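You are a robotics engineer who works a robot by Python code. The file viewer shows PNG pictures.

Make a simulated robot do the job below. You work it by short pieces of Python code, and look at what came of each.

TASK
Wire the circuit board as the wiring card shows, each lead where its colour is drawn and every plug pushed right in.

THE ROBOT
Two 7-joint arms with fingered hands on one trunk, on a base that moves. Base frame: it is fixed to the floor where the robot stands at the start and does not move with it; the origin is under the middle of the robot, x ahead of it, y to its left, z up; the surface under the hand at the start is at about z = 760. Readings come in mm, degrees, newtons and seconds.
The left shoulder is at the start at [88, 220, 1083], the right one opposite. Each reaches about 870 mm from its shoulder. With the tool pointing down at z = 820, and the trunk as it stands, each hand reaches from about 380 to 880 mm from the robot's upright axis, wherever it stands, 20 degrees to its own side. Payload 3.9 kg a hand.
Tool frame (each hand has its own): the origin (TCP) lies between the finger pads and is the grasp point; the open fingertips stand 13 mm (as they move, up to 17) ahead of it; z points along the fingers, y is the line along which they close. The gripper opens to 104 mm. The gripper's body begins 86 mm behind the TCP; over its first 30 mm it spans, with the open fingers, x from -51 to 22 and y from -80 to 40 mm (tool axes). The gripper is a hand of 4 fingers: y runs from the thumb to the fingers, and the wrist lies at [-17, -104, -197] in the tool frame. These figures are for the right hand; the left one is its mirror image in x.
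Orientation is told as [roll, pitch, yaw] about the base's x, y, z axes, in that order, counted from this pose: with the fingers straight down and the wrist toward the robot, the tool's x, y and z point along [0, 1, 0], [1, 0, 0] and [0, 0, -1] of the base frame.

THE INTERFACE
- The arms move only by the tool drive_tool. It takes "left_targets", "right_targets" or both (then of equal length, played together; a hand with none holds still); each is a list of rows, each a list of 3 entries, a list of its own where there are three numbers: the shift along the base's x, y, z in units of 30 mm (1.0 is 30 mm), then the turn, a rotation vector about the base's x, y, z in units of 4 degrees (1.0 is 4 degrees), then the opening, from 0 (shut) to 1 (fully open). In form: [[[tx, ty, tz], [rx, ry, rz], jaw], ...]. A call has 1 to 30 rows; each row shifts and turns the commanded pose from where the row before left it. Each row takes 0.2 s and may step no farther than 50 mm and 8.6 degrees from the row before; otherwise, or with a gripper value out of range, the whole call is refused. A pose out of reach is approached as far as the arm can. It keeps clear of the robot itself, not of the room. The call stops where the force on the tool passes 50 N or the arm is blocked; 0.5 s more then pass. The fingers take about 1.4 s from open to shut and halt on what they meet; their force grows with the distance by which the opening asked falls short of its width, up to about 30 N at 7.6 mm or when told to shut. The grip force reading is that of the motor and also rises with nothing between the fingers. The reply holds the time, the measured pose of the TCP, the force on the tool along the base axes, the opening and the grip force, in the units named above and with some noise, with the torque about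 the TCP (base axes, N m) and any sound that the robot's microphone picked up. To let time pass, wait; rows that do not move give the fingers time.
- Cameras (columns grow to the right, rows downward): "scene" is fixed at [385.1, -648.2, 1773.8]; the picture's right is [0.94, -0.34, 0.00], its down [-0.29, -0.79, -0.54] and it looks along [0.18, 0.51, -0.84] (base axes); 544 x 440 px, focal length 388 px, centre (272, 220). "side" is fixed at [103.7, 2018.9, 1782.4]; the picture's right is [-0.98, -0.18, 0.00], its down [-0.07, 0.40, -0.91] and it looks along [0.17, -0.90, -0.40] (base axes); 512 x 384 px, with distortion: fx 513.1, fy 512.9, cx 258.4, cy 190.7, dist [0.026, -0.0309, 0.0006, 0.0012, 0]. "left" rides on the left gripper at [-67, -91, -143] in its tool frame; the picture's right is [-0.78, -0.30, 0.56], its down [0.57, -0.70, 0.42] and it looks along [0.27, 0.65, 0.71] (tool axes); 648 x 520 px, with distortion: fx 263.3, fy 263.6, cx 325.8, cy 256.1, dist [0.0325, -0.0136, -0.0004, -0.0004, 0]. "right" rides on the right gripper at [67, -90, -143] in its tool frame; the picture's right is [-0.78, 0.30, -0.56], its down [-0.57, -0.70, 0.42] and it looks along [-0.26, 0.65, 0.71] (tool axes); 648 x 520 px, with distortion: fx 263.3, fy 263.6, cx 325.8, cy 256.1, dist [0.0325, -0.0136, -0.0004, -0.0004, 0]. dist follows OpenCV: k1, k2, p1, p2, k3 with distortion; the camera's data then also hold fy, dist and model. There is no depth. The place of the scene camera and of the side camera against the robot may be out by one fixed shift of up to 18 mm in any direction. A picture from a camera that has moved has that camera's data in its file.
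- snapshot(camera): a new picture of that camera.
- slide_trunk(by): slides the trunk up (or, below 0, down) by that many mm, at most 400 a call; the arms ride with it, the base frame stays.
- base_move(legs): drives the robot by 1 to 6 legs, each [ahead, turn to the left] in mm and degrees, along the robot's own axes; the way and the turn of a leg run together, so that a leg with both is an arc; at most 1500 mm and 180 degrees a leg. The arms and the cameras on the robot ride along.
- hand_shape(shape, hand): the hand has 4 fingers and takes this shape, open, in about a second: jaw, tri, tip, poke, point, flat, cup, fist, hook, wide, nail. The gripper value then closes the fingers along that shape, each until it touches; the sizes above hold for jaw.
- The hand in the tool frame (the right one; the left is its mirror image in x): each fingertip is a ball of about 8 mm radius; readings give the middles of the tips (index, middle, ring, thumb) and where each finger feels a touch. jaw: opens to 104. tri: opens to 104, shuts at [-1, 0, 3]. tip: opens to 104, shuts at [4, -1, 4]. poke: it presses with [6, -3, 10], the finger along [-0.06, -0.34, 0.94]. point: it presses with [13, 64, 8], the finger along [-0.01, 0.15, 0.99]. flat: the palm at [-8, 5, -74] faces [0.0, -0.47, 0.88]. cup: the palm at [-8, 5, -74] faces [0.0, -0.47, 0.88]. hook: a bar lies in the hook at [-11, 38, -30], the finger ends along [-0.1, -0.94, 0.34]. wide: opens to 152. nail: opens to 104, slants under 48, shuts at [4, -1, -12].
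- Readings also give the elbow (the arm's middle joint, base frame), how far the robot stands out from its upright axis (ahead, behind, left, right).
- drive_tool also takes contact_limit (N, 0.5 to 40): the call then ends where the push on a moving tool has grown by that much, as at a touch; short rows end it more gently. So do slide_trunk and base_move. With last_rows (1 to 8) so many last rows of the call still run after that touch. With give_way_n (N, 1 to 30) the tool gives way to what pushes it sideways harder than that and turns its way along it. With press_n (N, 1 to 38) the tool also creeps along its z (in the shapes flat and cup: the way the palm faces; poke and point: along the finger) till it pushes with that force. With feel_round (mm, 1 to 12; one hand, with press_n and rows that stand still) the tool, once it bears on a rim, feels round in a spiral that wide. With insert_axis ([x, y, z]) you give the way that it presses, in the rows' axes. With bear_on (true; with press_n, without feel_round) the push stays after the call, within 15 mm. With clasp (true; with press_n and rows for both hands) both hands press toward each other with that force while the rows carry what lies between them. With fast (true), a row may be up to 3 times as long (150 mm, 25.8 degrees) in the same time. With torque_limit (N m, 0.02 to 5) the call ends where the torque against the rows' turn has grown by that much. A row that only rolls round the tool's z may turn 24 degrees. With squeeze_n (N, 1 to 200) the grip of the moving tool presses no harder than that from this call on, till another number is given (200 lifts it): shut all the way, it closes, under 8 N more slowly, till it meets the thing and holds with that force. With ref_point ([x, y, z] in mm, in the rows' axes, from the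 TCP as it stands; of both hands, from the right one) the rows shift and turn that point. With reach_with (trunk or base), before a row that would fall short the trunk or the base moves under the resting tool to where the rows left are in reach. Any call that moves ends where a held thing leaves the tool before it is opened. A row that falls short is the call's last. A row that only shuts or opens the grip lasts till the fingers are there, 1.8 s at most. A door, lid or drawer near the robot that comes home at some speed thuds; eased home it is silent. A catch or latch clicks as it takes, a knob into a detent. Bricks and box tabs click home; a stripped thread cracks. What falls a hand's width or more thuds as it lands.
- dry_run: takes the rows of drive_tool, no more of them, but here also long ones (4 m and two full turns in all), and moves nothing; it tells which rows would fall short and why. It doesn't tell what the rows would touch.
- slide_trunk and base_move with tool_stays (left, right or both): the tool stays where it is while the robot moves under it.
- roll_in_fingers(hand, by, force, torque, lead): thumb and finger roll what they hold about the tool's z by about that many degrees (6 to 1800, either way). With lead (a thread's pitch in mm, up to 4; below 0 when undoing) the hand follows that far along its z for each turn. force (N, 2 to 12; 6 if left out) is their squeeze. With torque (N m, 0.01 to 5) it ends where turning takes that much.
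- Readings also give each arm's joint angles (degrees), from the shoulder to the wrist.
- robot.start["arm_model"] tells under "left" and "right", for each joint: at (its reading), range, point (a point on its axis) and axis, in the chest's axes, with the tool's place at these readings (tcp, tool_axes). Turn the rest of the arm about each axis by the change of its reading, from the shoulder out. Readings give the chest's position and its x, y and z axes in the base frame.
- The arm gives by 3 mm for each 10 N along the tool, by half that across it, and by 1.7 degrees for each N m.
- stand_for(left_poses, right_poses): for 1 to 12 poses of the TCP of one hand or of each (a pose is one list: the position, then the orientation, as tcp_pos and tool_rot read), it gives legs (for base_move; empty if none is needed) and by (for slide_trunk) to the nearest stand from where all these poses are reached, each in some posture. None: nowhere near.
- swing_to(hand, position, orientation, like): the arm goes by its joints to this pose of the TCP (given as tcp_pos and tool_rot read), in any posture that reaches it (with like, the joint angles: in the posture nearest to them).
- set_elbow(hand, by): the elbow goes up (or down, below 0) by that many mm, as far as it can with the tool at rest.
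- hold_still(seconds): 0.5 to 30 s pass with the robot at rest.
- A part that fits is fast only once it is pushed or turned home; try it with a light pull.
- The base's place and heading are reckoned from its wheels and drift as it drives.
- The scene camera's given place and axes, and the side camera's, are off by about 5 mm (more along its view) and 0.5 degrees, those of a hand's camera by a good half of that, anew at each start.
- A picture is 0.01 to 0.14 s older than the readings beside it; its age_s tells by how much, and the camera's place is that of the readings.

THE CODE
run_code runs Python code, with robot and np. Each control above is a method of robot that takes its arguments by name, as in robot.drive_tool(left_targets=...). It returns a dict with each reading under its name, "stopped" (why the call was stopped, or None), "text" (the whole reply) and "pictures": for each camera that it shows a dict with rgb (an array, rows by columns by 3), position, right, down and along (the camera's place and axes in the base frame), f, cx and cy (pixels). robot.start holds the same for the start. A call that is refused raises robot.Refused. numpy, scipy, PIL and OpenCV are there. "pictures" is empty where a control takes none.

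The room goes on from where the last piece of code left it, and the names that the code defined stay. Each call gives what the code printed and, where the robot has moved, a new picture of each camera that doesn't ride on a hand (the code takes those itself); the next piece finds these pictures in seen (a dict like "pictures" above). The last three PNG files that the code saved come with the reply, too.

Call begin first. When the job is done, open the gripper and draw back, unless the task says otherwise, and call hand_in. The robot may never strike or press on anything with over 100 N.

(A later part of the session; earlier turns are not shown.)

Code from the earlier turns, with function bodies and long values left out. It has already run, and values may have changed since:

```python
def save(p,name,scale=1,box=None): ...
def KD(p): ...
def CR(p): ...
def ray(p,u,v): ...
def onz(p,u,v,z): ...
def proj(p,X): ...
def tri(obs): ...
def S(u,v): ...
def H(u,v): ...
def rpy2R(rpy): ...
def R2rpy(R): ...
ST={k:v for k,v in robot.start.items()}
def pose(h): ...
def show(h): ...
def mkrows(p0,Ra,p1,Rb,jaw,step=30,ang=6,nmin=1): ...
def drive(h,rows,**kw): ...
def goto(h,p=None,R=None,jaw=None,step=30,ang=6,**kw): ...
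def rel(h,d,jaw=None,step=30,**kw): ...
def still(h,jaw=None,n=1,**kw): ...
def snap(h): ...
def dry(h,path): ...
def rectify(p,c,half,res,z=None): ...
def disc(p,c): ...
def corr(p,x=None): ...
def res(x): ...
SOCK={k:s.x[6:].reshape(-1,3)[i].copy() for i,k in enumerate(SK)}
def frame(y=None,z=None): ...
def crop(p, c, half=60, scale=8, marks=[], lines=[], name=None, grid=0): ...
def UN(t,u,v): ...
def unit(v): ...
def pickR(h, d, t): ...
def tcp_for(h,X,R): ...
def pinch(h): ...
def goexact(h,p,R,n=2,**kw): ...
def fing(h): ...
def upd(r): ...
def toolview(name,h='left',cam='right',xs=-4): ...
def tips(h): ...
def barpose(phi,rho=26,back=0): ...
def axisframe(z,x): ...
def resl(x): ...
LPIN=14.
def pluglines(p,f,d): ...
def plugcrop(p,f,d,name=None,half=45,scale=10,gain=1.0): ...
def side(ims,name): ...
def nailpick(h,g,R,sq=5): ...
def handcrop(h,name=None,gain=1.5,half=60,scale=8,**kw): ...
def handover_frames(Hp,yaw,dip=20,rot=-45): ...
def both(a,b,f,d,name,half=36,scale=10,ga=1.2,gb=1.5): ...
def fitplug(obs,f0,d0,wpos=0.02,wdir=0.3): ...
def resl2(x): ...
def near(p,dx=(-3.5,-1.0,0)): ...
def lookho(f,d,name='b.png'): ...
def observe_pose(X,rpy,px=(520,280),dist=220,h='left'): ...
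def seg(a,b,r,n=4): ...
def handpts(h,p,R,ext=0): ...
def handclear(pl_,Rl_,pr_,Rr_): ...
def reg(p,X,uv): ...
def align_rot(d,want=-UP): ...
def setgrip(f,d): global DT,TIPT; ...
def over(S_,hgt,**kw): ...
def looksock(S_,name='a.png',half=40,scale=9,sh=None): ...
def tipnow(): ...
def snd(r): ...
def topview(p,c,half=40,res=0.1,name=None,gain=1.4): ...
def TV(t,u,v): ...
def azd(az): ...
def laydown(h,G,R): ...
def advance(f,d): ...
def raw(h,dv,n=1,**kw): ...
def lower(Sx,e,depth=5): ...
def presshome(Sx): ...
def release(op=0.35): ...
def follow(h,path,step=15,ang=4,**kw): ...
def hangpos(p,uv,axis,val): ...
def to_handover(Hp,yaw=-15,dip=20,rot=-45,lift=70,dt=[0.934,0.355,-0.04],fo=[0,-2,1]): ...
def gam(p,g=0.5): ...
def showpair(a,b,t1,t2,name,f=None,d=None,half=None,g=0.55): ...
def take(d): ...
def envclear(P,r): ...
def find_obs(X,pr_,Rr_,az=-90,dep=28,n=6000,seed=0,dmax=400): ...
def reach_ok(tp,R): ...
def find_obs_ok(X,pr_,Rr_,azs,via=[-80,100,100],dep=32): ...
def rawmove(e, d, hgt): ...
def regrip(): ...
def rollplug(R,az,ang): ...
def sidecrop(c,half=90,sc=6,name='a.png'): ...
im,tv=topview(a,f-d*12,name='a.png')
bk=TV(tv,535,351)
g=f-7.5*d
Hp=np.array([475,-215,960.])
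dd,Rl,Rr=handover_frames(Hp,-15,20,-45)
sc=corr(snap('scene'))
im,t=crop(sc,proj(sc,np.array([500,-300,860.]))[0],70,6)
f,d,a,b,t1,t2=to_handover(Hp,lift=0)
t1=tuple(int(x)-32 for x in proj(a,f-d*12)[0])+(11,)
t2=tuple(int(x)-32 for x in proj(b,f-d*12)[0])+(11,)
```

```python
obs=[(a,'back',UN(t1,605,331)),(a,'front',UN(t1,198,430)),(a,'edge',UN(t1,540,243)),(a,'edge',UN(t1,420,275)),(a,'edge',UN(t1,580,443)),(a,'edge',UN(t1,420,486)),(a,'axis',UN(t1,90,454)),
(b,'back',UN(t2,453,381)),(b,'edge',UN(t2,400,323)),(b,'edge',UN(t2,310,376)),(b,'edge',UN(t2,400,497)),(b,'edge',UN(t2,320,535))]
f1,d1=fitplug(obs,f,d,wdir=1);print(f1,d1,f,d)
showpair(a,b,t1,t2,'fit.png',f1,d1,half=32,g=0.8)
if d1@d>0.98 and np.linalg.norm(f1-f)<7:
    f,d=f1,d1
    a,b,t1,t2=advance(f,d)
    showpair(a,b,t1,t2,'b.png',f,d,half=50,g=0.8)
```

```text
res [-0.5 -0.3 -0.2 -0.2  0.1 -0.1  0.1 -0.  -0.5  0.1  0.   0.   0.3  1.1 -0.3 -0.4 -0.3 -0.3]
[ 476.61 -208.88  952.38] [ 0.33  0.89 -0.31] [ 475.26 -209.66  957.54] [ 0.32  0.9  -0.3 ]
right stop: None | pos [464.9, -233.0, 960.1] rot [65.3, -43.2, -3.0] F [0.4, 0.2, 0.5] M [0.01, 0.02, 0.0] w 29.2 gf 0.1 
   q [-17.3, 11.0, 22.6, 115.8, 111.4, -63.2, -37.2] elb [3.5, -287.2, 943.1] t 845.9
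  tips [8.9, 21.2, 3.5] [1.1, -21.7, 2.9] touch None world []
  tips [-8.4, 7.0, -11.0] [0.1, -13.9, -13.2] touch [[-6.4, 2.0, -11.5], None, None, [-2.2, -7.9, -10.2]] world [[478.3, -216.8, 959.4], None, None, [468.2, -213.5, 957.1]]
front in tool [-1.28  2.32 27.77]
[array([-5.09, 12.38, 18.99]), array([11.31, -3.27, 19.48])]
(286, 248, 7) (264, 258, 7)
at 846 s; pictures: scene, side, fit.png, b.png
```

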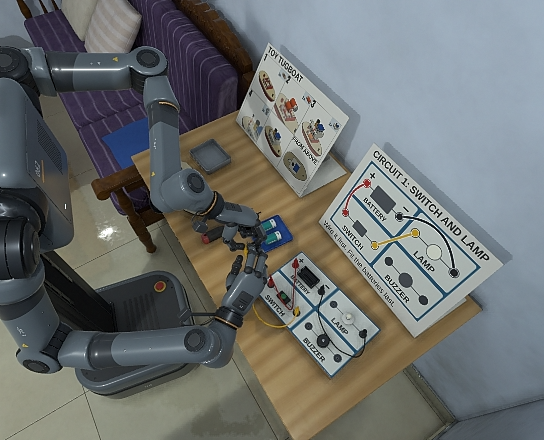

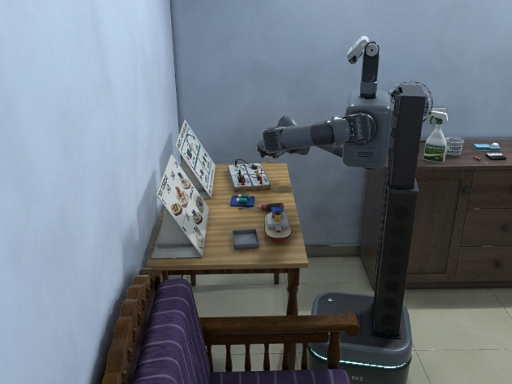

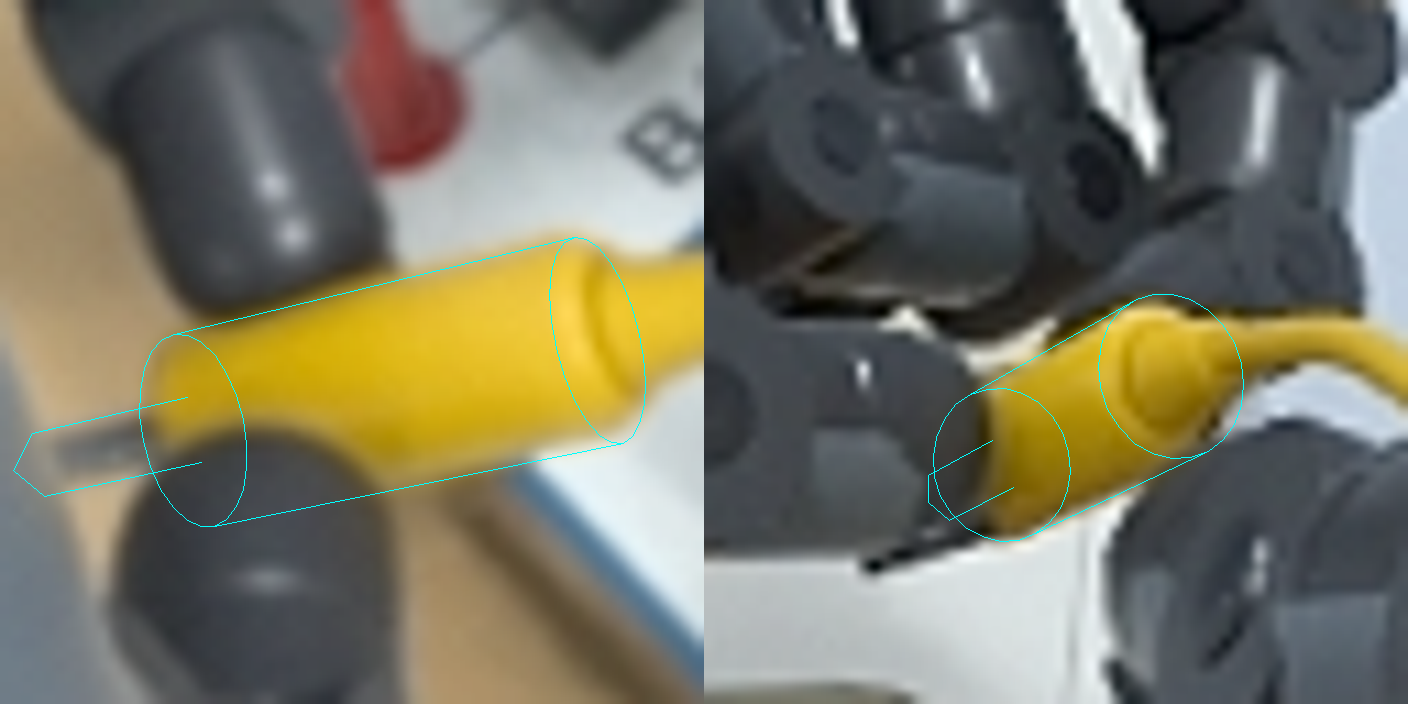

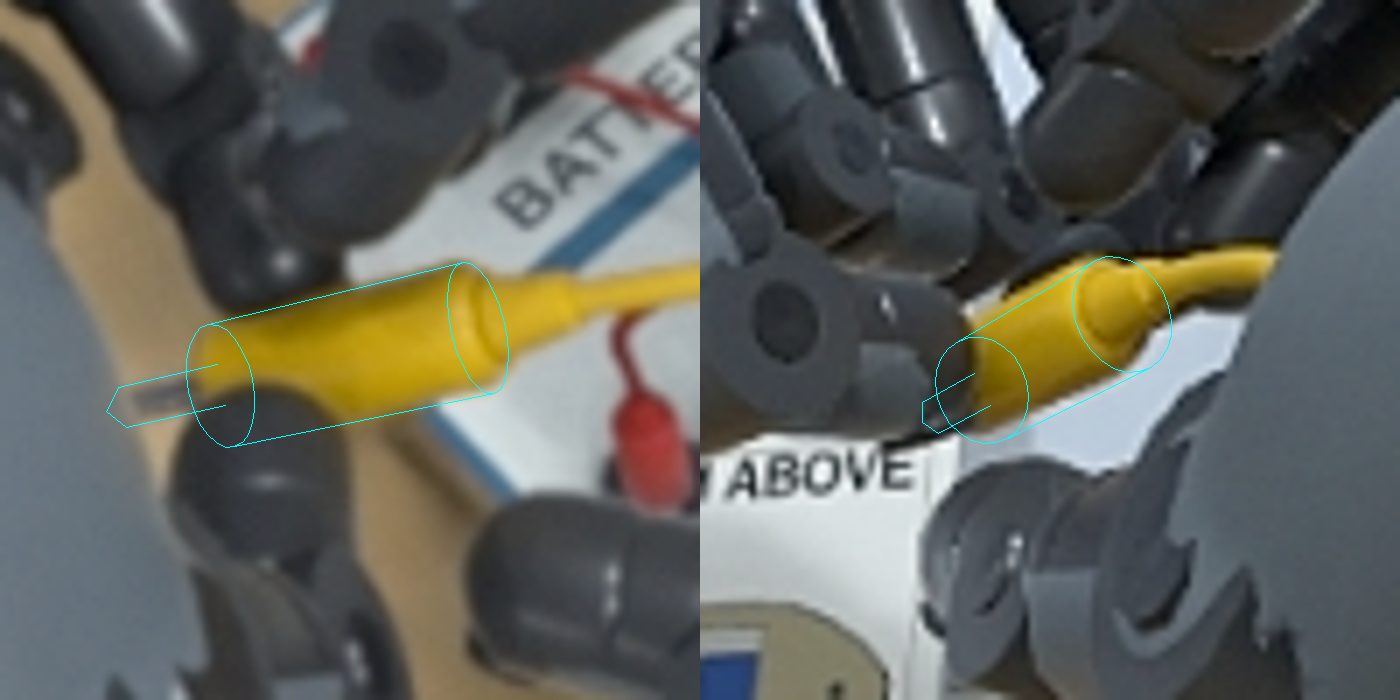

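```python
tp,R=pose('right');raw('right',R@[1.5,0,0],2,contact_limit=3);still('right');fing('right')
ok=take(d);print(ok)
b=corr(snap('right'));a=corr(snap('left'))
tp,R=pose('right');dd=R@np.array([0,0,1.]);ff=tp+R@np.array([-2,-1,27.])
i1,t1=crop(gam(a,0.8),proj(a,ff-dd*10)[0],50,7,lines=pluglines(a,ff,dd));i2,t2=crop(gam(b,0.8),proj(b,ff-dd*10)[0],50,7,lines=pluglines(b,ff,dd));side([i1,i2],'b.png');print(t1,t2)
save(a,'l.png')
```

```text
tips [8.9, 21.2, 3.5] [1.1, -21.7, 2.9] touch None world []
0 [[7.8, 11.4, 4.7], [-10.9, 6.8, 4.1], [-30.4, -4.7, -63.0], [-0.2, -10.9, 2.8]] [[2.4, 7.0, 3.4], [-5.2, 4.8, 3.1], None, [0.8, -3.9, 2.1]] dy 4.6 [0.5, -0.2, 0.3]
  tips [-8.4, 7.0, -11.0] [0.1, -13.9, -13.2] touch [[-6.8, 2.0, -11.2], None, None, [-2.2, -8.1, -10.4]] world [[477.6, -216.9, 959.7], None, None, [467.3, -213.0, 957.7]]
1 [[6.7, 5.3, 4.6], [-10.2, 9.7, 3.8], [-29.7, -6.2, -64.0], [-0.4, -11.0, 3.1]] [[2.3, 4.3, 5.2], [-7.3, 4.9, 3.9], None, [-3.9, -5.8, 1.9]] dy -4.4 [0.6, 0.0, 0.3]
  tips [-8.0, 7.1, -12.7] [-1.0, -14.6, -12.7] touch [[-5.0, 1.9, -9.0], None, None, [-2.1, -9.0, -8.6]] world [[477.3, -216.0, 956.9], None, None, [466.3, -213.6, 956.0]]
2 [[7.1, 6.8, 3.4], [-11.2, 9.5, 3.6], [-29.7, -6.4, -62.3], [1.1, -10.7, 2.8]] [[2.2, 5.0, 5.0], [-7.2, 5.9, 3.9], None, [-3.5, -4.4, 2.3]] dy -2.7 [-0.1, 0.4, 0.6]
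  tips [-8.0, 7.1, -12.7] [-1.0, -14.6, -12.7] touch [[-5.0, 1.6, -8.8], None, None, [-2.1, -8.2, -10.2]] world [[477.0, -216.1, 956.7], None, None, [467.2, -213.0, 957.4]]
[[7.1, 5.8, 4.5], [-11.0, 9.6, 4.2], [-29.5, -4.3, -64.2], [0.0, -10.4, 3.2]] [[1.7, 4.0, 3.8], [-7.4, 6.7, 4.3], None, [-2.8, -3.4, 3.3]]
right stop: None | pos [463.2, -232.7, 959.5] rot [65.2, -43.4, -3.0] F [-0.2, 0.4, -0.1] M [-0.02, 0.02, -0.01] w 1.3 gf 12.8 
   q [-17.9, 11.6, 21.9, 116.3, 112.0, -62.3, -37.5] elb [3.0, -288.4, 942.4] t 864.1
[[7.1, 5.8, 4.5], [-11.0, 9.6, 4.2], [-29.5, -4.3, -64.2], [-0.9, -9.3, 1.8]] [[1.1, 3.7, 4.8], [-7.2, 6.8, 4.1], None, [-3.5, -4.1, 2.5]]
True
(383, 244, 7) (261, 265, 7)
at 864 s; pictures: scene, side, b.png, l.png
```

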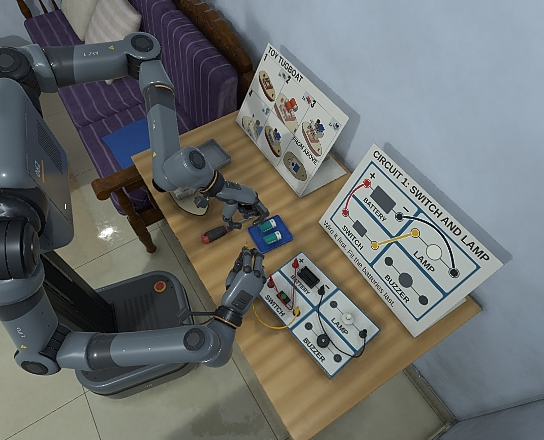

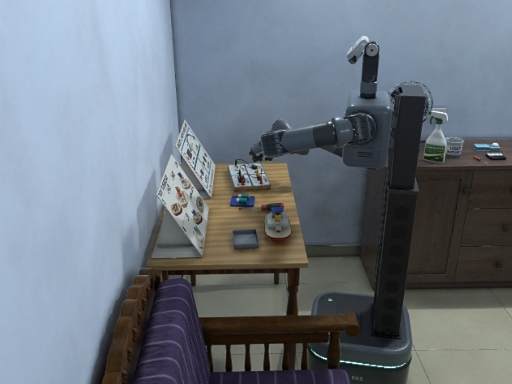

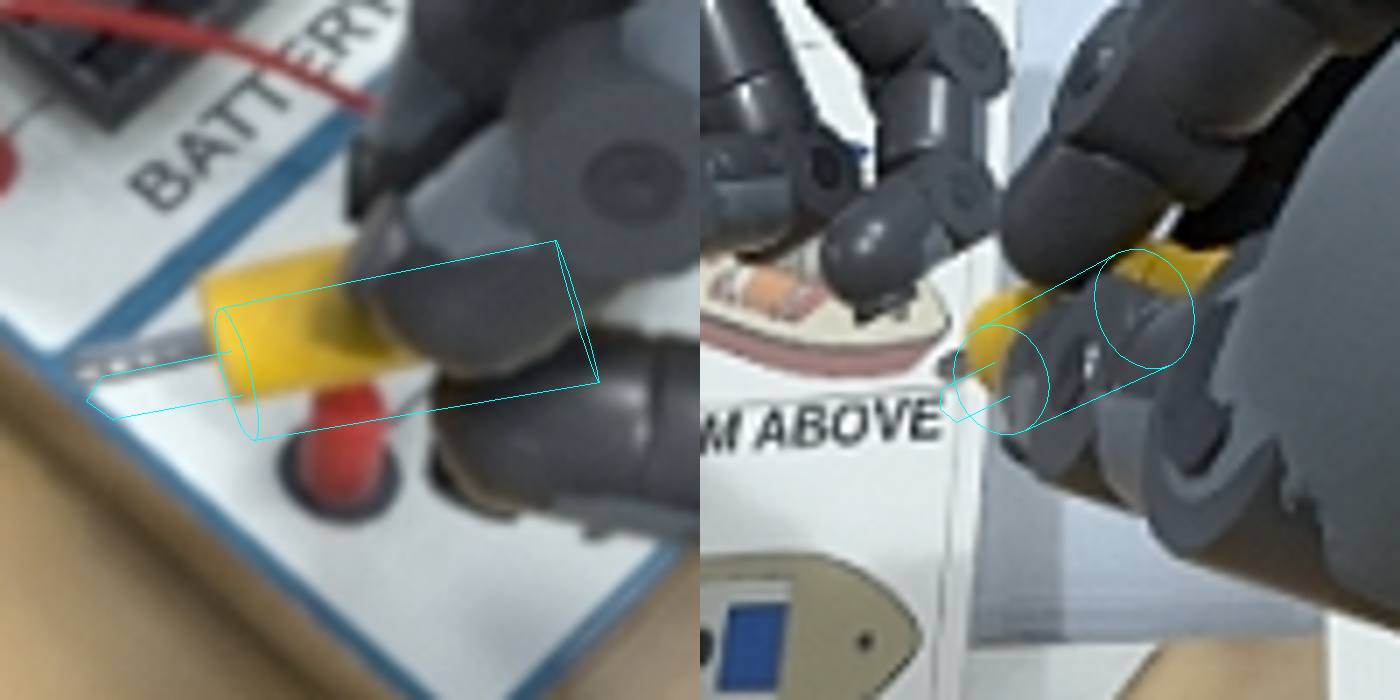

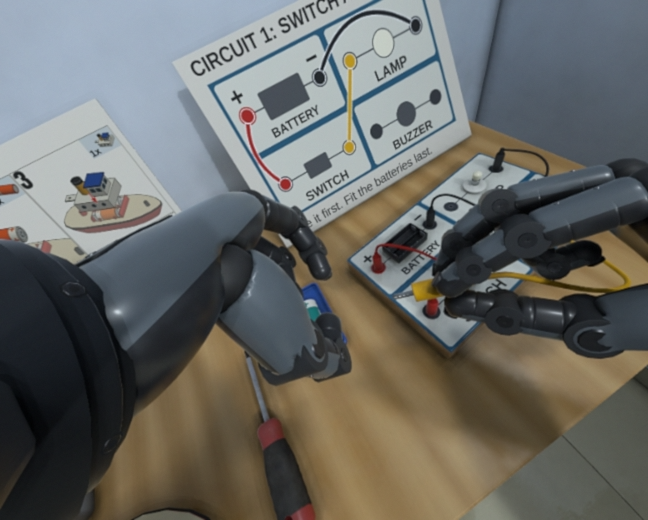

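```python
Sx=SOCK['lampL'];Ri=rpy2R([0,0,25]);TIPT=np.array([-1,2,42.]);DT=np.array([0,0,1.])
for az in (-95,-88,-55,-48):
  for dep in (30,40):
    for o in find_obs(Sx+[0,0,12],Sx-Ri@TIPT,Ri,az=az,dep=dep)[:2]:
        OP=(o[2],rpy2R(o[1]));tx=dry('left',[(OP[0]+[-80,100,100],OP[1]),OP])['text'].split('\n')[0]
        print(az,dep,o,round(np.degrees(np.arctan2(o[7][1],o[7][0]))),tx[:40])
goto('left',[520,-70,1010],rpy2R([-20,-10,-15]),step=25);show('left')
pth=[([520,-290,985],rpy2R([35,-25,10])),([600,-350,975],Ri),(Sx+[0,0,90]-Ri@TIPT,Ri)]
print(dry('right',pth+[(Sx-Ri@TIPT-[0,0,15],Ri)])['text'].split('\n')[0])
follow('right',pth,step=12,ang=5);show('right');print(ST['right_touch'])
b=corr(snap('right'));save(b,'r.png');a=corr(snap('left'));save(a,'l.png')
```

```text
-95 30 (436, array([-40.74,  10.95,  -9.07]), array([ 665.84, -169.11,  855.79]), 340, (488, 271), 34, 142, array([ 0.12, -0.75, -0.65])) -81 every row is in reach
-95 30 (437, array([-48.59,   6.58,   5.13]), array([ 675.52, -182.43,  852.76]), 325, (495, 340), 30, 137, array([ 0.18, -0.75, -0.63])) -76 every row is in reach
-95 40 (394, array([-35.3 ,  16.01,   3.29]), array([ 678.2 , -154.2 ,  850.28]), 331, (546, 299), 38, 162, array([ 0.07, -0.73, -0.68])) -85 every row is in reach
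-95 40 (434, array([-50.16,  12.47,   8.96]), array([ 719.83, -160.82,  908.86]), 378, (481, 406), 45, 160, array([ 0.01, -0.71, -0.71])) -89 every row is in reach
-88 30 (404, array([-59.62,   1.11,   1.29]), array([ 686.72, -167.48,  838.09]), 342, (490, 352), 25, 155, array([ 0.17, -0.85, -0.49])) -78 every row is in reach
-88 30 (406, array([-60.15,  10.88,   3.83]), array([ 683.94, -161.27,  846.1 ]), 354, (479, 358), 35, 162, array([ 0.12, -0.84, -0.53])) -82 every row is in reach
-88 40 (389, array([-35.3 ,  16.01,   3.29]), array([ 653.83, -155.81,  848.18]), 331, (532, 276), 36, 159, array([ 0.14, -0.73, -0.67])) -79 every row is in reach
-88 40 (391, array([-55.62,  18.68,   5.35]), array([ 666.47, -193.15,  865.89]), 340, (446, 339), 26, 128, array([ 0.11, -0.75, -0.66])) -81 every row is in reach
-55 30 (304, array([ -2.66, -40.43, -29.87]), array([ 700.09, -231.21,  896.24]), 258, (568, 288), 25, 75, array([ 0.5 , -0.66, -0.56])) -53 every row is in reach
-55 30 (314, array([  4.36, -24.09, -33.34]), array([ 678.93, -178.22,  857.35]), 285, (522, 164), 31, 113, array([ 0.47, -0.72, -0.51])) -57 every row is in reach
-55 40 (285, array([  1.08, -16.44, -20.5 ]), array([ 689.37, -186.65,  860.89]), 261, (575, 179), 32, 91, array([ 0.42, -0.63, -0.65])) -56 every row is in reach
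-55 40 (319, array([ -6.91, -29.93, -28.29]), array([ 688.32, -229.8 ,  912.18]), 288, (532, 296), 31, 75, array([ 0.44, -0.6 , -0.67])) -54 every row is in reach
-48 30 (318, array([ -7.5 , -28.81, -16.06]), array([ 643.76, -175.32,  854.63]), 294, (536, 206), 26, 131, array([ 0.59, -0.65, -0.48])) -48 every row is in reach
-48 30 (337, array([ -6.28, -15.34, -12.88]), array([ 627.53, -171.47,  849.52]), 295, (521, 175), 28, 113, array([ 0.56, -0.6 , -0.57])) -47 every row is in reach
-48 40 (303, array([ -2.66, -40.43, -29.87]), array([ 698.05, -268.77,  929.72]), 258, (560, 359), 42, 46, array([ 0.5 , -0.51, -0.69])) -46 every row is in reach
-48 40 (320, array([-30.15, -40.1 ,  -9.  ]), array([ 688.97, -268.78,  937.34]), 277, (510, 435), 40, 54, array([ 0.48, -0.52, -0.71])) -47 every row is in reach
left stop: None | pos [521.3, -67.3, 1009.6] rot [-19.9, -9.9, -15.1] F [-0.5, 0.4, -0.2] M [-0.02, 0.0, -0.03] w 25.6 gf 0.0 
   q [76.1, 55.2, -87.7, 125.7, 26.8, -50.5, 103.1] elb [326.7, 383.3, 1220.3] t 865.7
every row is in reach
right stop: None | pos [648.9, -367.7, 923.6] rot [0.1, 0.2, 25.1] F [-0.8, 0.9, -0.1] M [0.01, 0.0, 0.01] w 1.4 gf 12.8 
   q [26.1, 49.8, -13.0, 87.4, 61.0, -66.7, -11.4] elb [210.8, -424.4, 1069.9] t 870.8
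[[1.9, 4.3, 3.9], [-6.8, 6.0, 4.3], None, [-3.2, -3.8, 3.5]]
at 871 s; pictures: scene, side, r.png, l.png
```

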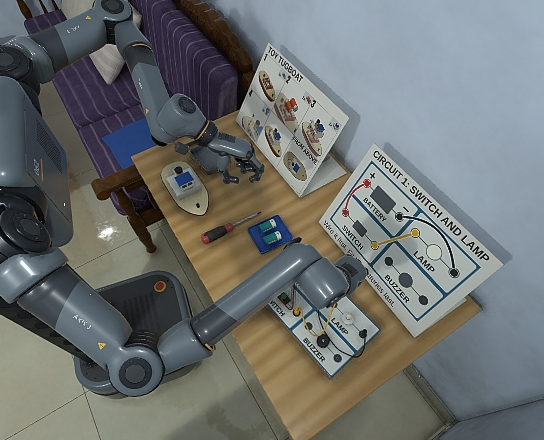

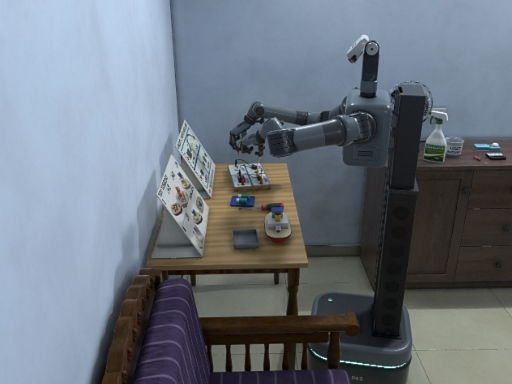

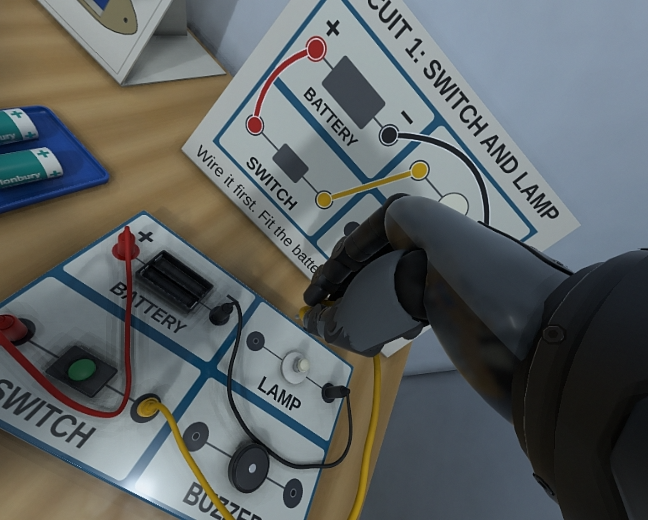

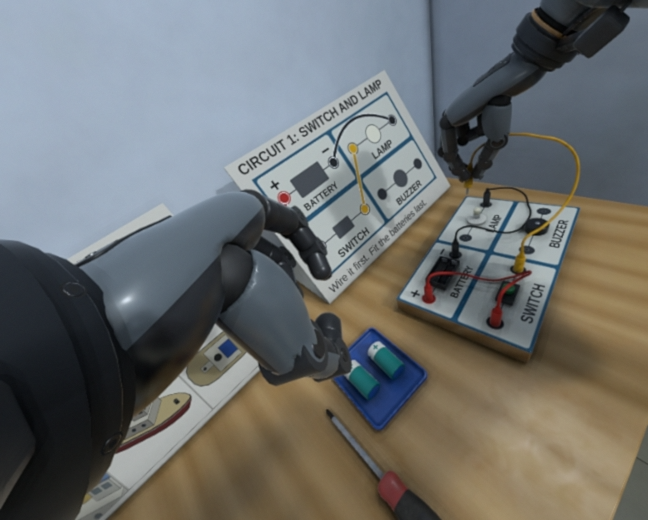

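```python
Pl=np.array([(455,238),(459,229),(470,227),(490,231),(510,232),(525,223),(530,208),(525,193),(510,187),(490,189)],float)
Ld=np.concatenate([np.linspace(Pl[i],Pl[i+1],20) for i in range(len(Pl)-1)])
BK=[]
for k,q in enumerate([(232,300),(240,315),(238,335),(231,365),(230,395),(240,420),(262,443)]):
    best=min((tri([(b,*q),(a,*p)]) for p in Ld[:120]),key=lambda x:x[1][0]);BK.append(best[0]);print(q,np.round(best[0]-Sx),best[1])
for yw in (0,15,25,35,45):
    R=rpy2R([0,0,yw]);tp=Sx-R@TIPT-[0,0,15];P,rr=handpts('right',tp,R)
    def cl(Q): return np.round(min((np.linalg.norm(P-q,axis=1)-rr).min() for q in Q))
    print(yw,'cable',cl(BK),'blackplug',cl([SOCK['bat-']+[0,0,z] for z in (10,20,30,36)]),'lamp',cl([(SOCK['lampL']+SOCK['lampR'])/2+[0,0,z] for z in (10,20,30)]),dry('right',[(tp+[0,0,30],R),(tp,R)])['text'][:22])
```

```text
(232, 300) [-22.  44.  60.] [0.2, 0.2]
(240, 315) [-19.  30.  51.] [0.1, 0.1]
(238, 335) [-29.  16.  47.] [0.3, 0.3]
(231, 365) [-43.  -1.  37.] [0.2, 0.2]
(230, 395) [-53. -20.  27.] [0.1, 0.1]
(240, 420) [-55. -43.  18.] [0.2, 0.2]
(262, 443) [-46. -77.   1.] [0.1, 0.1]
0 cable -4.0 blackplug 30.0 lamp 24.0 every row is in reach

15 cable -1.0 blackplug 30.0 lamp 30.0 every row is in reach

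25 cable 4.0 blackplug 27.0 lamp 34.0 every row is in reach

35 cable 9.0 blackplug 23.0 lamp 37.0 every row is in reach

45 cable 14.0 blackplug 20.0 lamp 37.0 every row is in reach
at 871 s; pictures: scene, side
```

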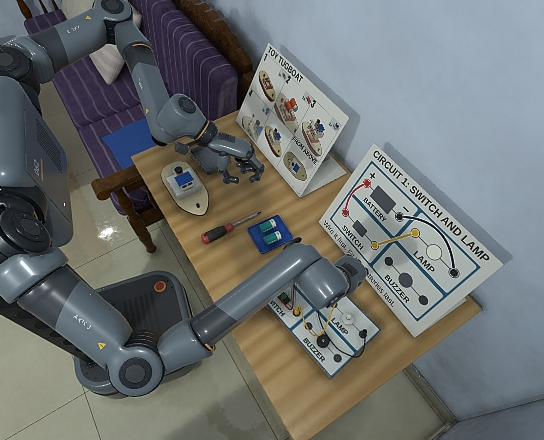

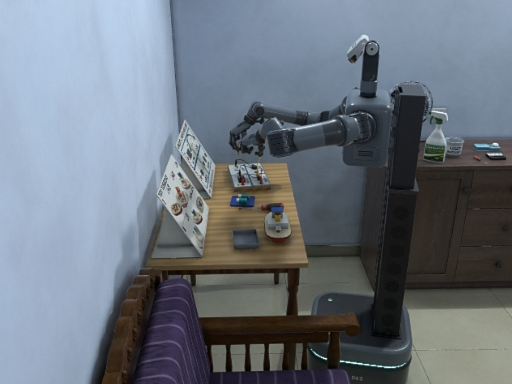

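```python
Ri=rpy2R([0,0,40]);OP=(np.array([698,-229,899.]),rpy2R([-2.66,-40.43,-29.87]))
print(np.round(envclear(*handpts('left',*OP))),min(handclear(*OP,Sx-Ri@TIPT+[0,0,dz],Ri) for dz in (-15,15,60)))
goto('left',OP[0]+[-80,100,100],OP[1],step=25);show('left')
goto('right',Sx+[0,0,70]-Ri@TIPT,Ri,step=8,ang=3,contact_limit=3)
goexact('right',Sx+[0,0,14]-Ri@TIPT,Ri,step=8,contact_limit=3);show('right');print(ST['right_touch'])
goto('left',*OP,step=15,contact_limit=5);show('left')
a,b,t1,t2,f,d=looksock(Sx,half=35,scale=10);save(a,'l.png');save(b,'r.png')
```

```text
[109. 105. 206.  47.  88. 188. 133.  25.  71. 220. 304.] 73.40838226138312
left stop: None | pos [615.9, -130.9, 1001.6] rot [-2.5, -40.4, -29.7] F [-0.3, -0.2, 0.5] M [0.02, 0.02, 0.0] w 25.6 gf 0.0 
   q [66.9, 36.8, -88.0, 97.4, -20.8, -44.0, 107.5] elb [349.5, 318.5, 1149.3] t 872.7
right stop: None | pos [649.9, -368.5, 846.9] rot [0.0, -0.5, 40.3] F [0.3, 0.8, 0.2] M [0.01, 0.01, 0.01] w 1.1 gf 12.9 
   q [28.9, 45.3, -15.4, 72.4, 71.4, -63.8, -38.5] elb [230.1, -410.7, 1058.9] t 877.4
[[1.7, 4.2, 3.8], [-6.8, 6.7, 4.5], None, [-3.0, -3.4, 3.4]]
left stop: None | pos [696.9, -228.7, 897.4] rot [-2.7, -40.3, -29.9] F [-0.2, -0.3, -0.5] M [-0.01, 0.0, -0.01] w 25.6 gf 0.2 
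   q [64.5, 2.1, -86.6, 38.0, -47.3, -22.8, 133.5] elb [332.6, 157.1, 1093.0] t 884.5
[(535, 252, 10), (257, 286, 10)] tip-sock [ 0.78  0.25 13.98]
at 884 s; pictures: scene, side, a.png, l.png, r.png
```

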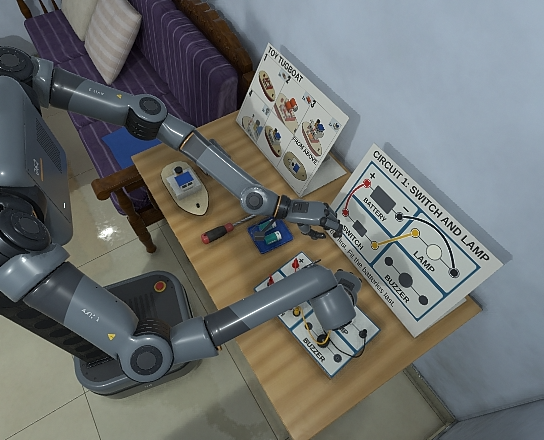

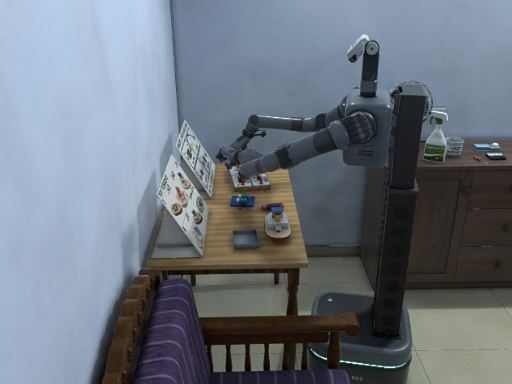

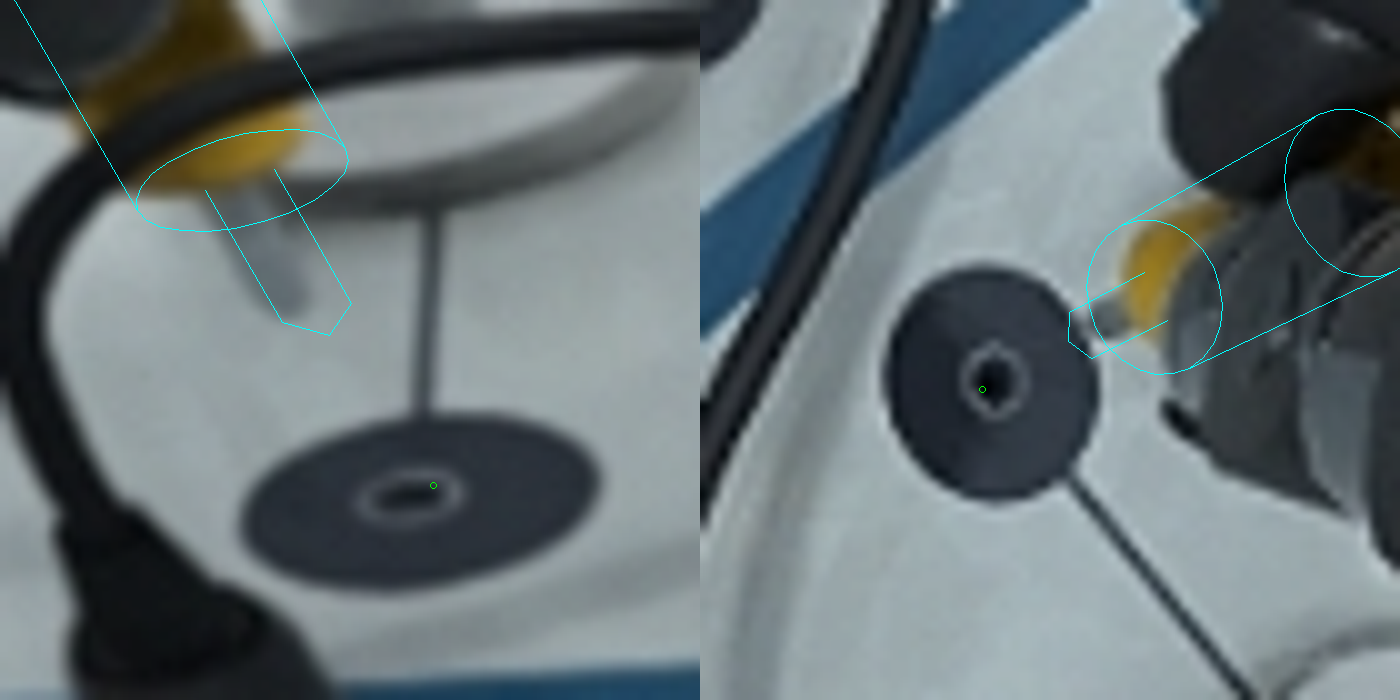

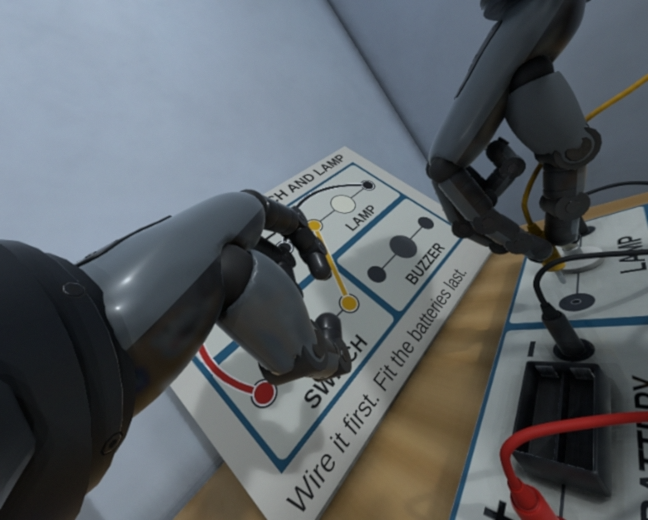

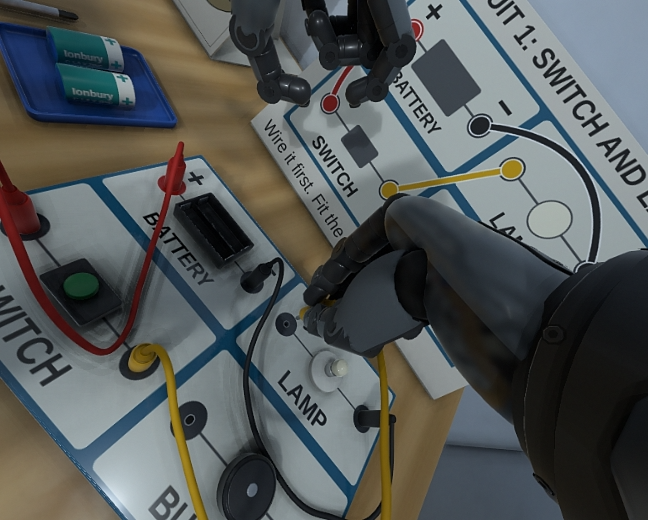

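```python
a2=reg(a,Sx,UN(t1,410,496));b2=reg(b,Sx,UN(t2,294,382));SH=(a2['position']-a['position'],b2['position']-b['position'])
obs=[(a2,'front',UN(t1,200,146)),(a2,'tip',UN(t1,293,316)),(a2,'edge',UN(t1,70,125)),(a2,'edge',UN(t1,298,112)),(a2,'edge',UN(t1,237,10)),(a2,'axis',UN(t1,238,210)),
(b2,'tip',UN(t2,386,328)),(b2,'front',UN(t2,486,283)),(b2,'edge',UN(t2,490,203))]
f1,d1=fitplug(obs,f,d,wpos=0.05,wdir=2);e=f1+LPIN*d1-Sx;print(f1-f,d1,e)
showpair(a2,b2,t1,t2,'b.png',f1,d1,half=35,g=0.8)
f,d=f1,d1;setgrip(f,d);print(TIPT,DT)
if abs(d[2])>0.97:
    rawmove(e,d,3);show('right');print(ST['right_touch'])
    a,b,t1,t2,f,d=looksock(Sx,half=35,scale=10,sh=SH)
```

```text
shift [-1.09 -1.04  0.24]
shift [-0.94 -0.21 -0.56]
res [-0.3 -0.2 -0.1  0.1 -0.2  0.3 -0.2 -0.2 -0.2  0.1 -0.2  0.3 -0.1  0.3  0.3  0.2 -0.2]
[-0.09 -0.65  3.14] [-0.06  0.07 -1.  ] [-0.22  0.52 17.17]
[-0.15  1.44 38.8 ] [ 0.09 -0.01  1.  ]
right stop: None | pos [647.4, -366.3, 833.0] rot [-5.4, -0.3, 40.3] F [0.9, 0.3, -1.5] M [0.01, 0.01, 0.01] w 2.5 gf 13.2 
   q [25.3, 45.0, -16.9, 77.0, 65.6, -58.8, -36.6] elb [215.7, -411.0, 1049.9] t 886.1
[[2.4, 3.9, 4.2], [-7.2, 6.3, 4.0], None, [-1.7, -3.0, 1.9]]
[(532, 253, 10), (268, 281, 10)] tip-sock [-0.37 -0.16  3.55]
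at 886 s; pictures: scene, side, b.png, a.png
```

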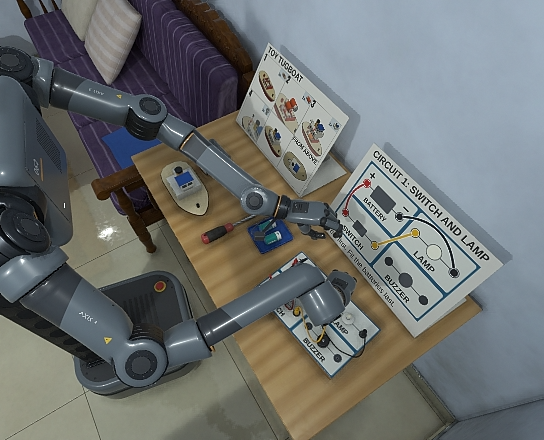

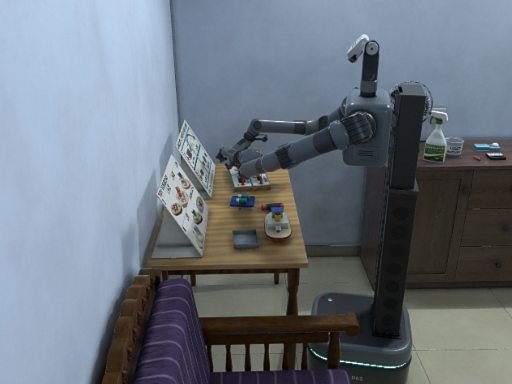

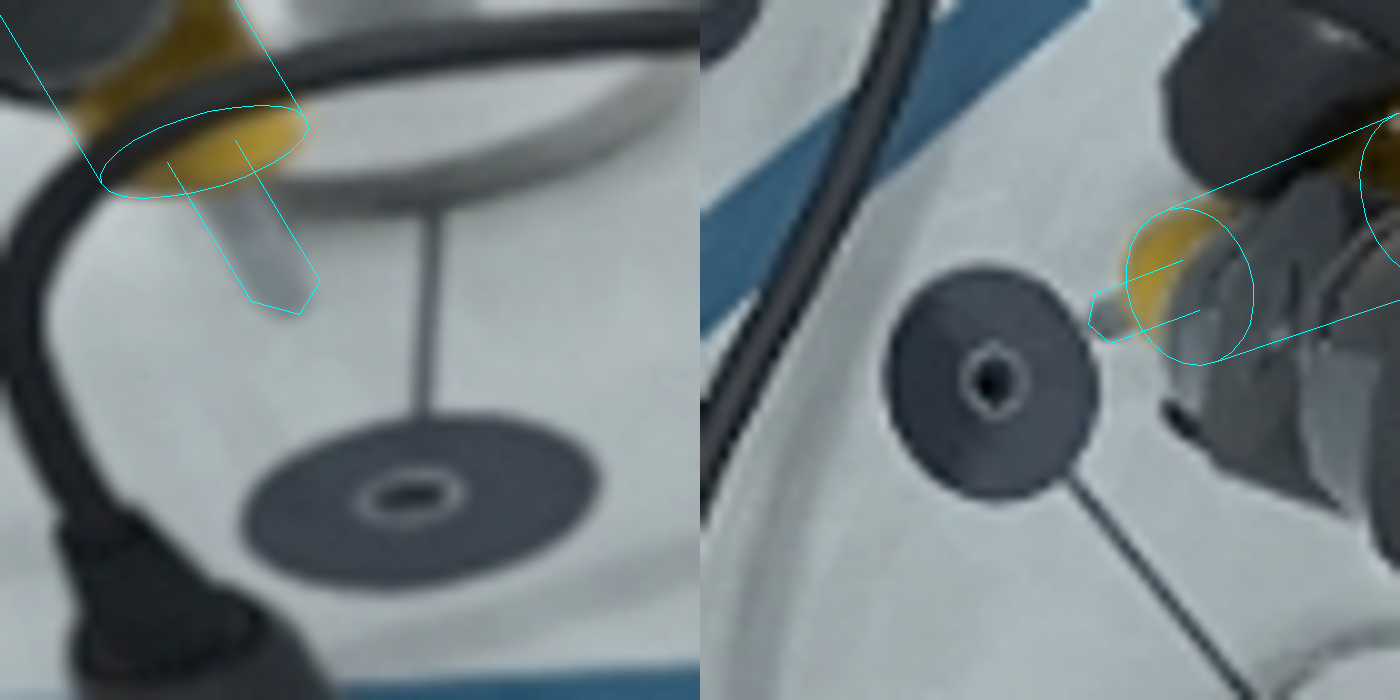

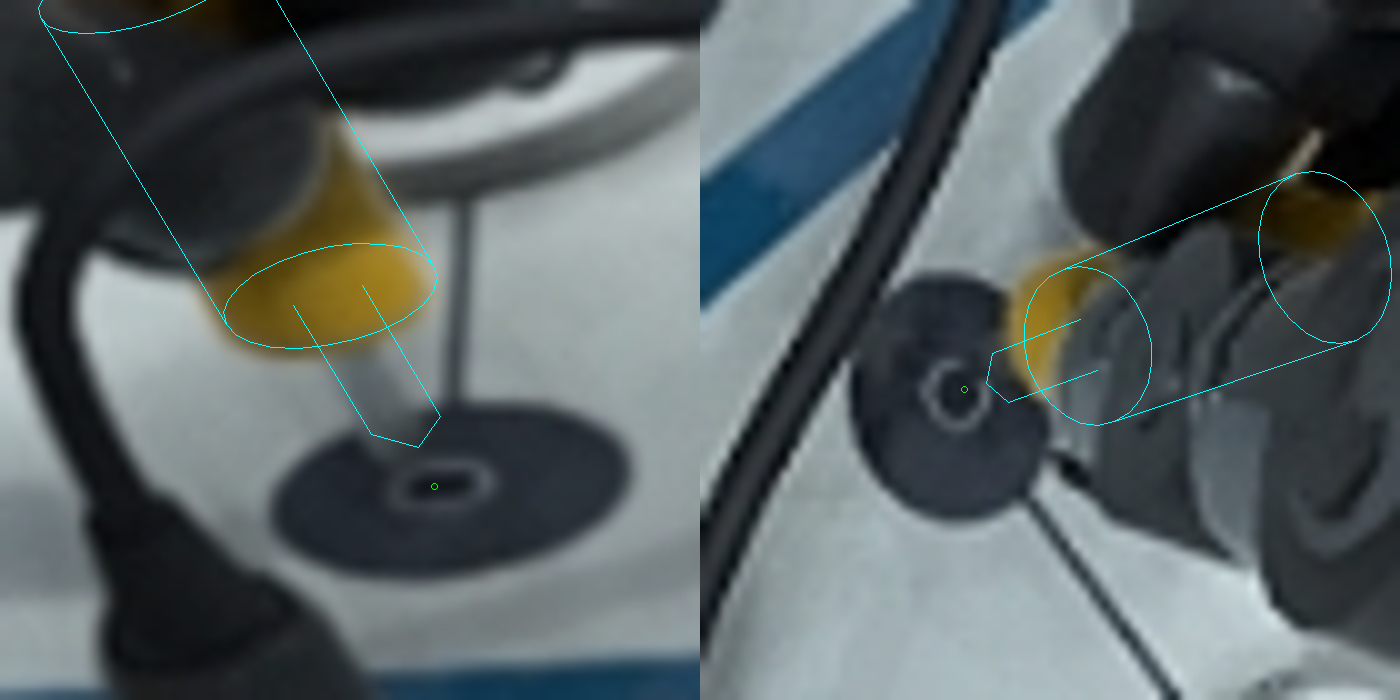

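```python
a2=reg(a,Sx,UN(t1,441,486));b2=reg(b,Sx,UN(t2,256,394))
obs=[(a2,'front',UN(t1,318,306)),(a2,'tip',UN(t1,404,463)),(a2,'edge',UN(t1,198,295)),(a2,'edge',UN(t1,412,250)),(a2,'edge',UN(t1,350,150)),(a2,'axis',UN(t1,358,380)),
(b2,'front',UN(t2,371,328)),(b2,'edge',UN(t2,380,247))]
f1,d1=fitplug(obs,f,d,wpos=0.05,wdir=4);e=f1+LPIN*d1-Sx;print(f1-f,d1,e)
showpair(a2,b2,t1,t2,'b.png',f1,d1,half=35,g=0.7)
if np.linalg.norm(e[:2])<3:
    f,d=f1,d1;setgrip(f,d)
    raw('right',[-e[0],-e[1],0],2);still('right')
    r=raw('right',[0,0,-8],8,contact_limit=4);show('right');print(ST['right_touch'],tipnow()-Sx)
    a,b,t1,t2,f,d=looksock(Sx,half=35,scale=10,sh=SH)
```

```text
shift [0.31 0.18 0.06]
shift [0.62 0.11 0.43]
res [-0.1 -0.1  0.  -0.  -0.1  0.1 -0.2  0.1 -0.3 -0.1  0.2  0.3  0.2 -0.3]
[ 0.26  1.53 -0.01] [ 0.01  0.03 -1.  ] [0.01 1.78 3.55]
right stop: None | pos [646.9, -368.6, 825.5] rot [-5.4, -0.3, 40.3] F [-0.3, 0.3, 0.5] M [0.02, -0.04, 0.0] w 2.6 gf 13.5 
   q [25.1, 44.7, -16.9, 76.0, 65.9, -58.2, -37.7] elb [215.8, -408.6, 1048.9] t 889.0
[[2.4, 4.9, 4.4], [-6.5, 6.1, 4.3], None, [-1.5, -3.1, 1.2]] [-0.49 -0.52 -3.95]
[(532, 253, 10), (270, 276, 10)] tip-sock [-0.49 -0.52 -3.95]
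at 889 s; pictures: scene, side, b.png, a.png
```

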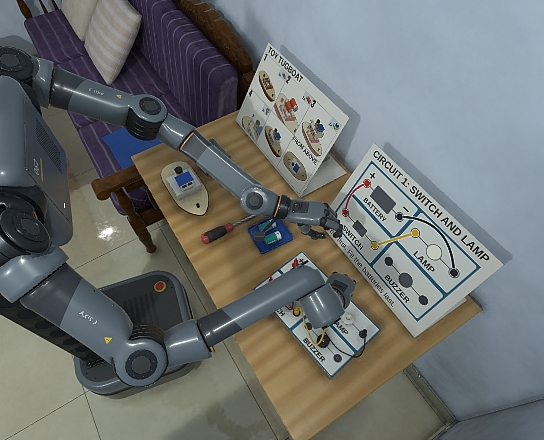

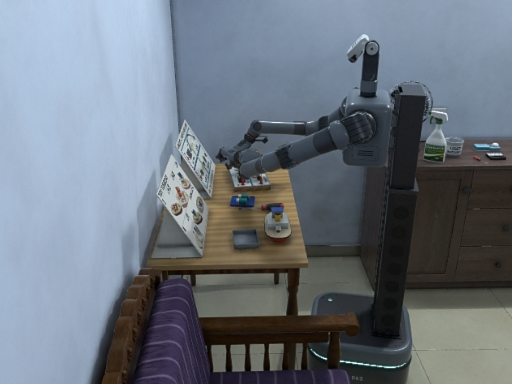

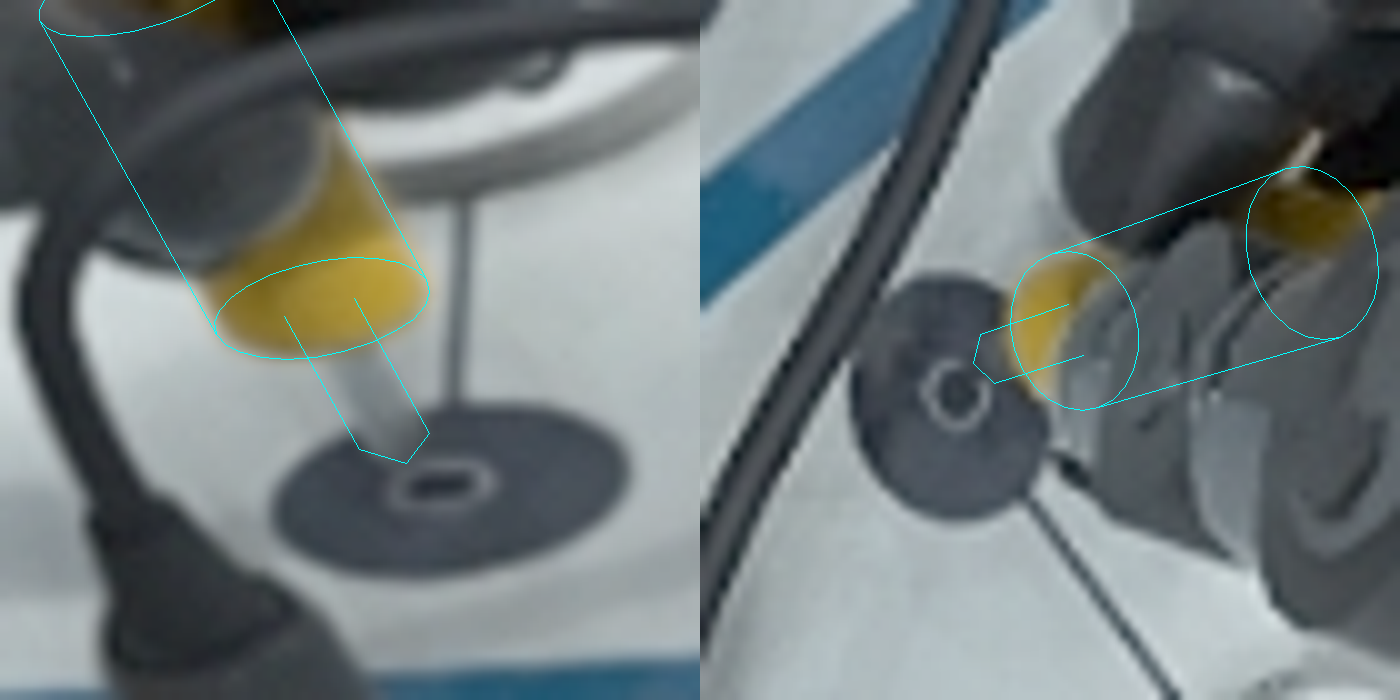

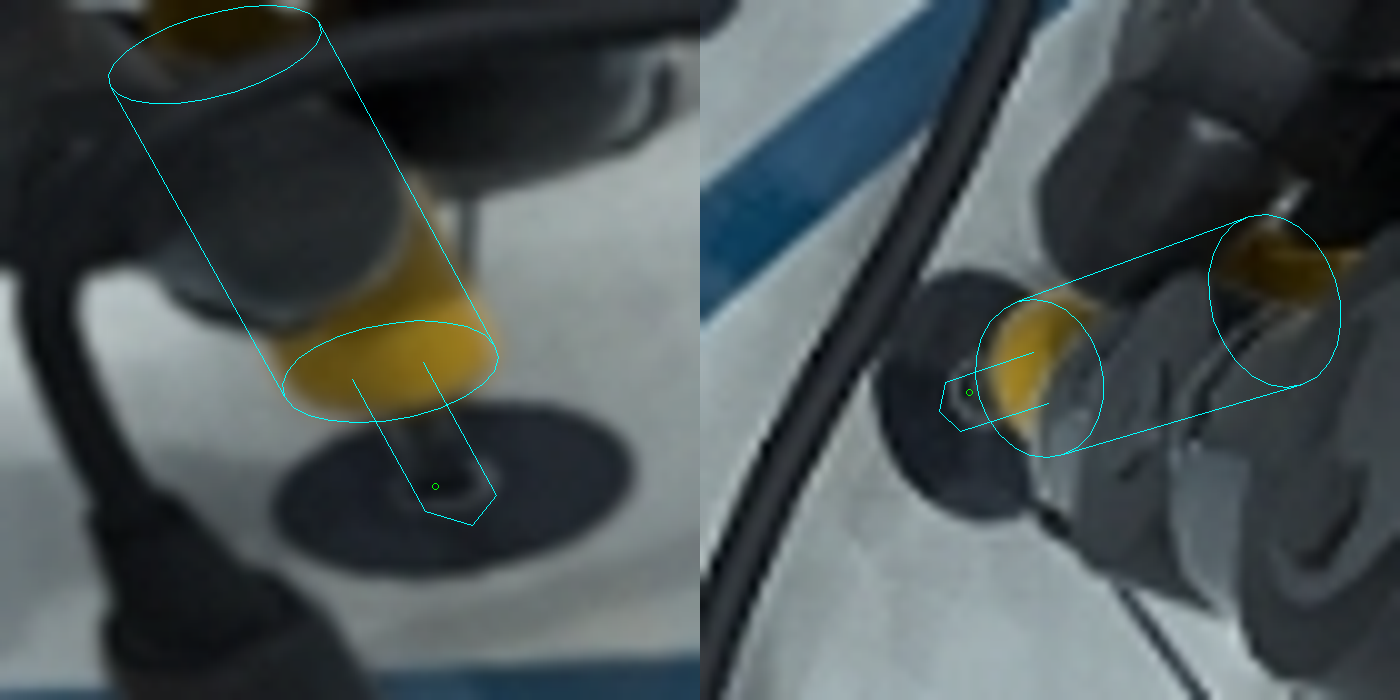

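```python
ok=presshome(Sx);print(ok);show('right');print(ST['right_fingertips'])
a,b,t1,t2,f,d=looksock(Sx,half=35,scale=10,sh=SH)
```

```text
7 [ 0.96  0.72 -8.14] [0.9, 0.8, 5.6] [[3.4, 4.2, 4.8], [-6.8, 7.3, 4.4], None, [-2.0, -3.3, 2.2]] 18.2 []
13 [  0.75   2.1  -14.92] [-1.1, 2.5, 12.0] [[3.1, 3.8, 6.0], [-6.3, 7.2, 3.7], None, [-3.0, -2.4, 2.6]] 24.7 ['heard: snap']
True
right stop: None | pos [647.8, -366.1, 814.5] rot [-5.6, -0.8, 40.4] F [-1.1, 2.5, 12.0] M [0.08, 0.0, 0.02] w 0.8 gf 24.7 
   q [25.4, 43.5, -17.4, 73.7, 66.0, -56.6, -39.4] elb [217.9, -403.1, 1045.5] t 892.6
[[7.2, 4.9, 2.9], [-11.4, 10.2, 4.0], [-29.5, -4.3, -64.2], [-1.7, -7.9, 2.5]]
[(530, 255, 10), (282, 273, 10)] tip-sock [  0.75   2.1  -14.92]
at 893 s; pictures: scene, side, a.png
```

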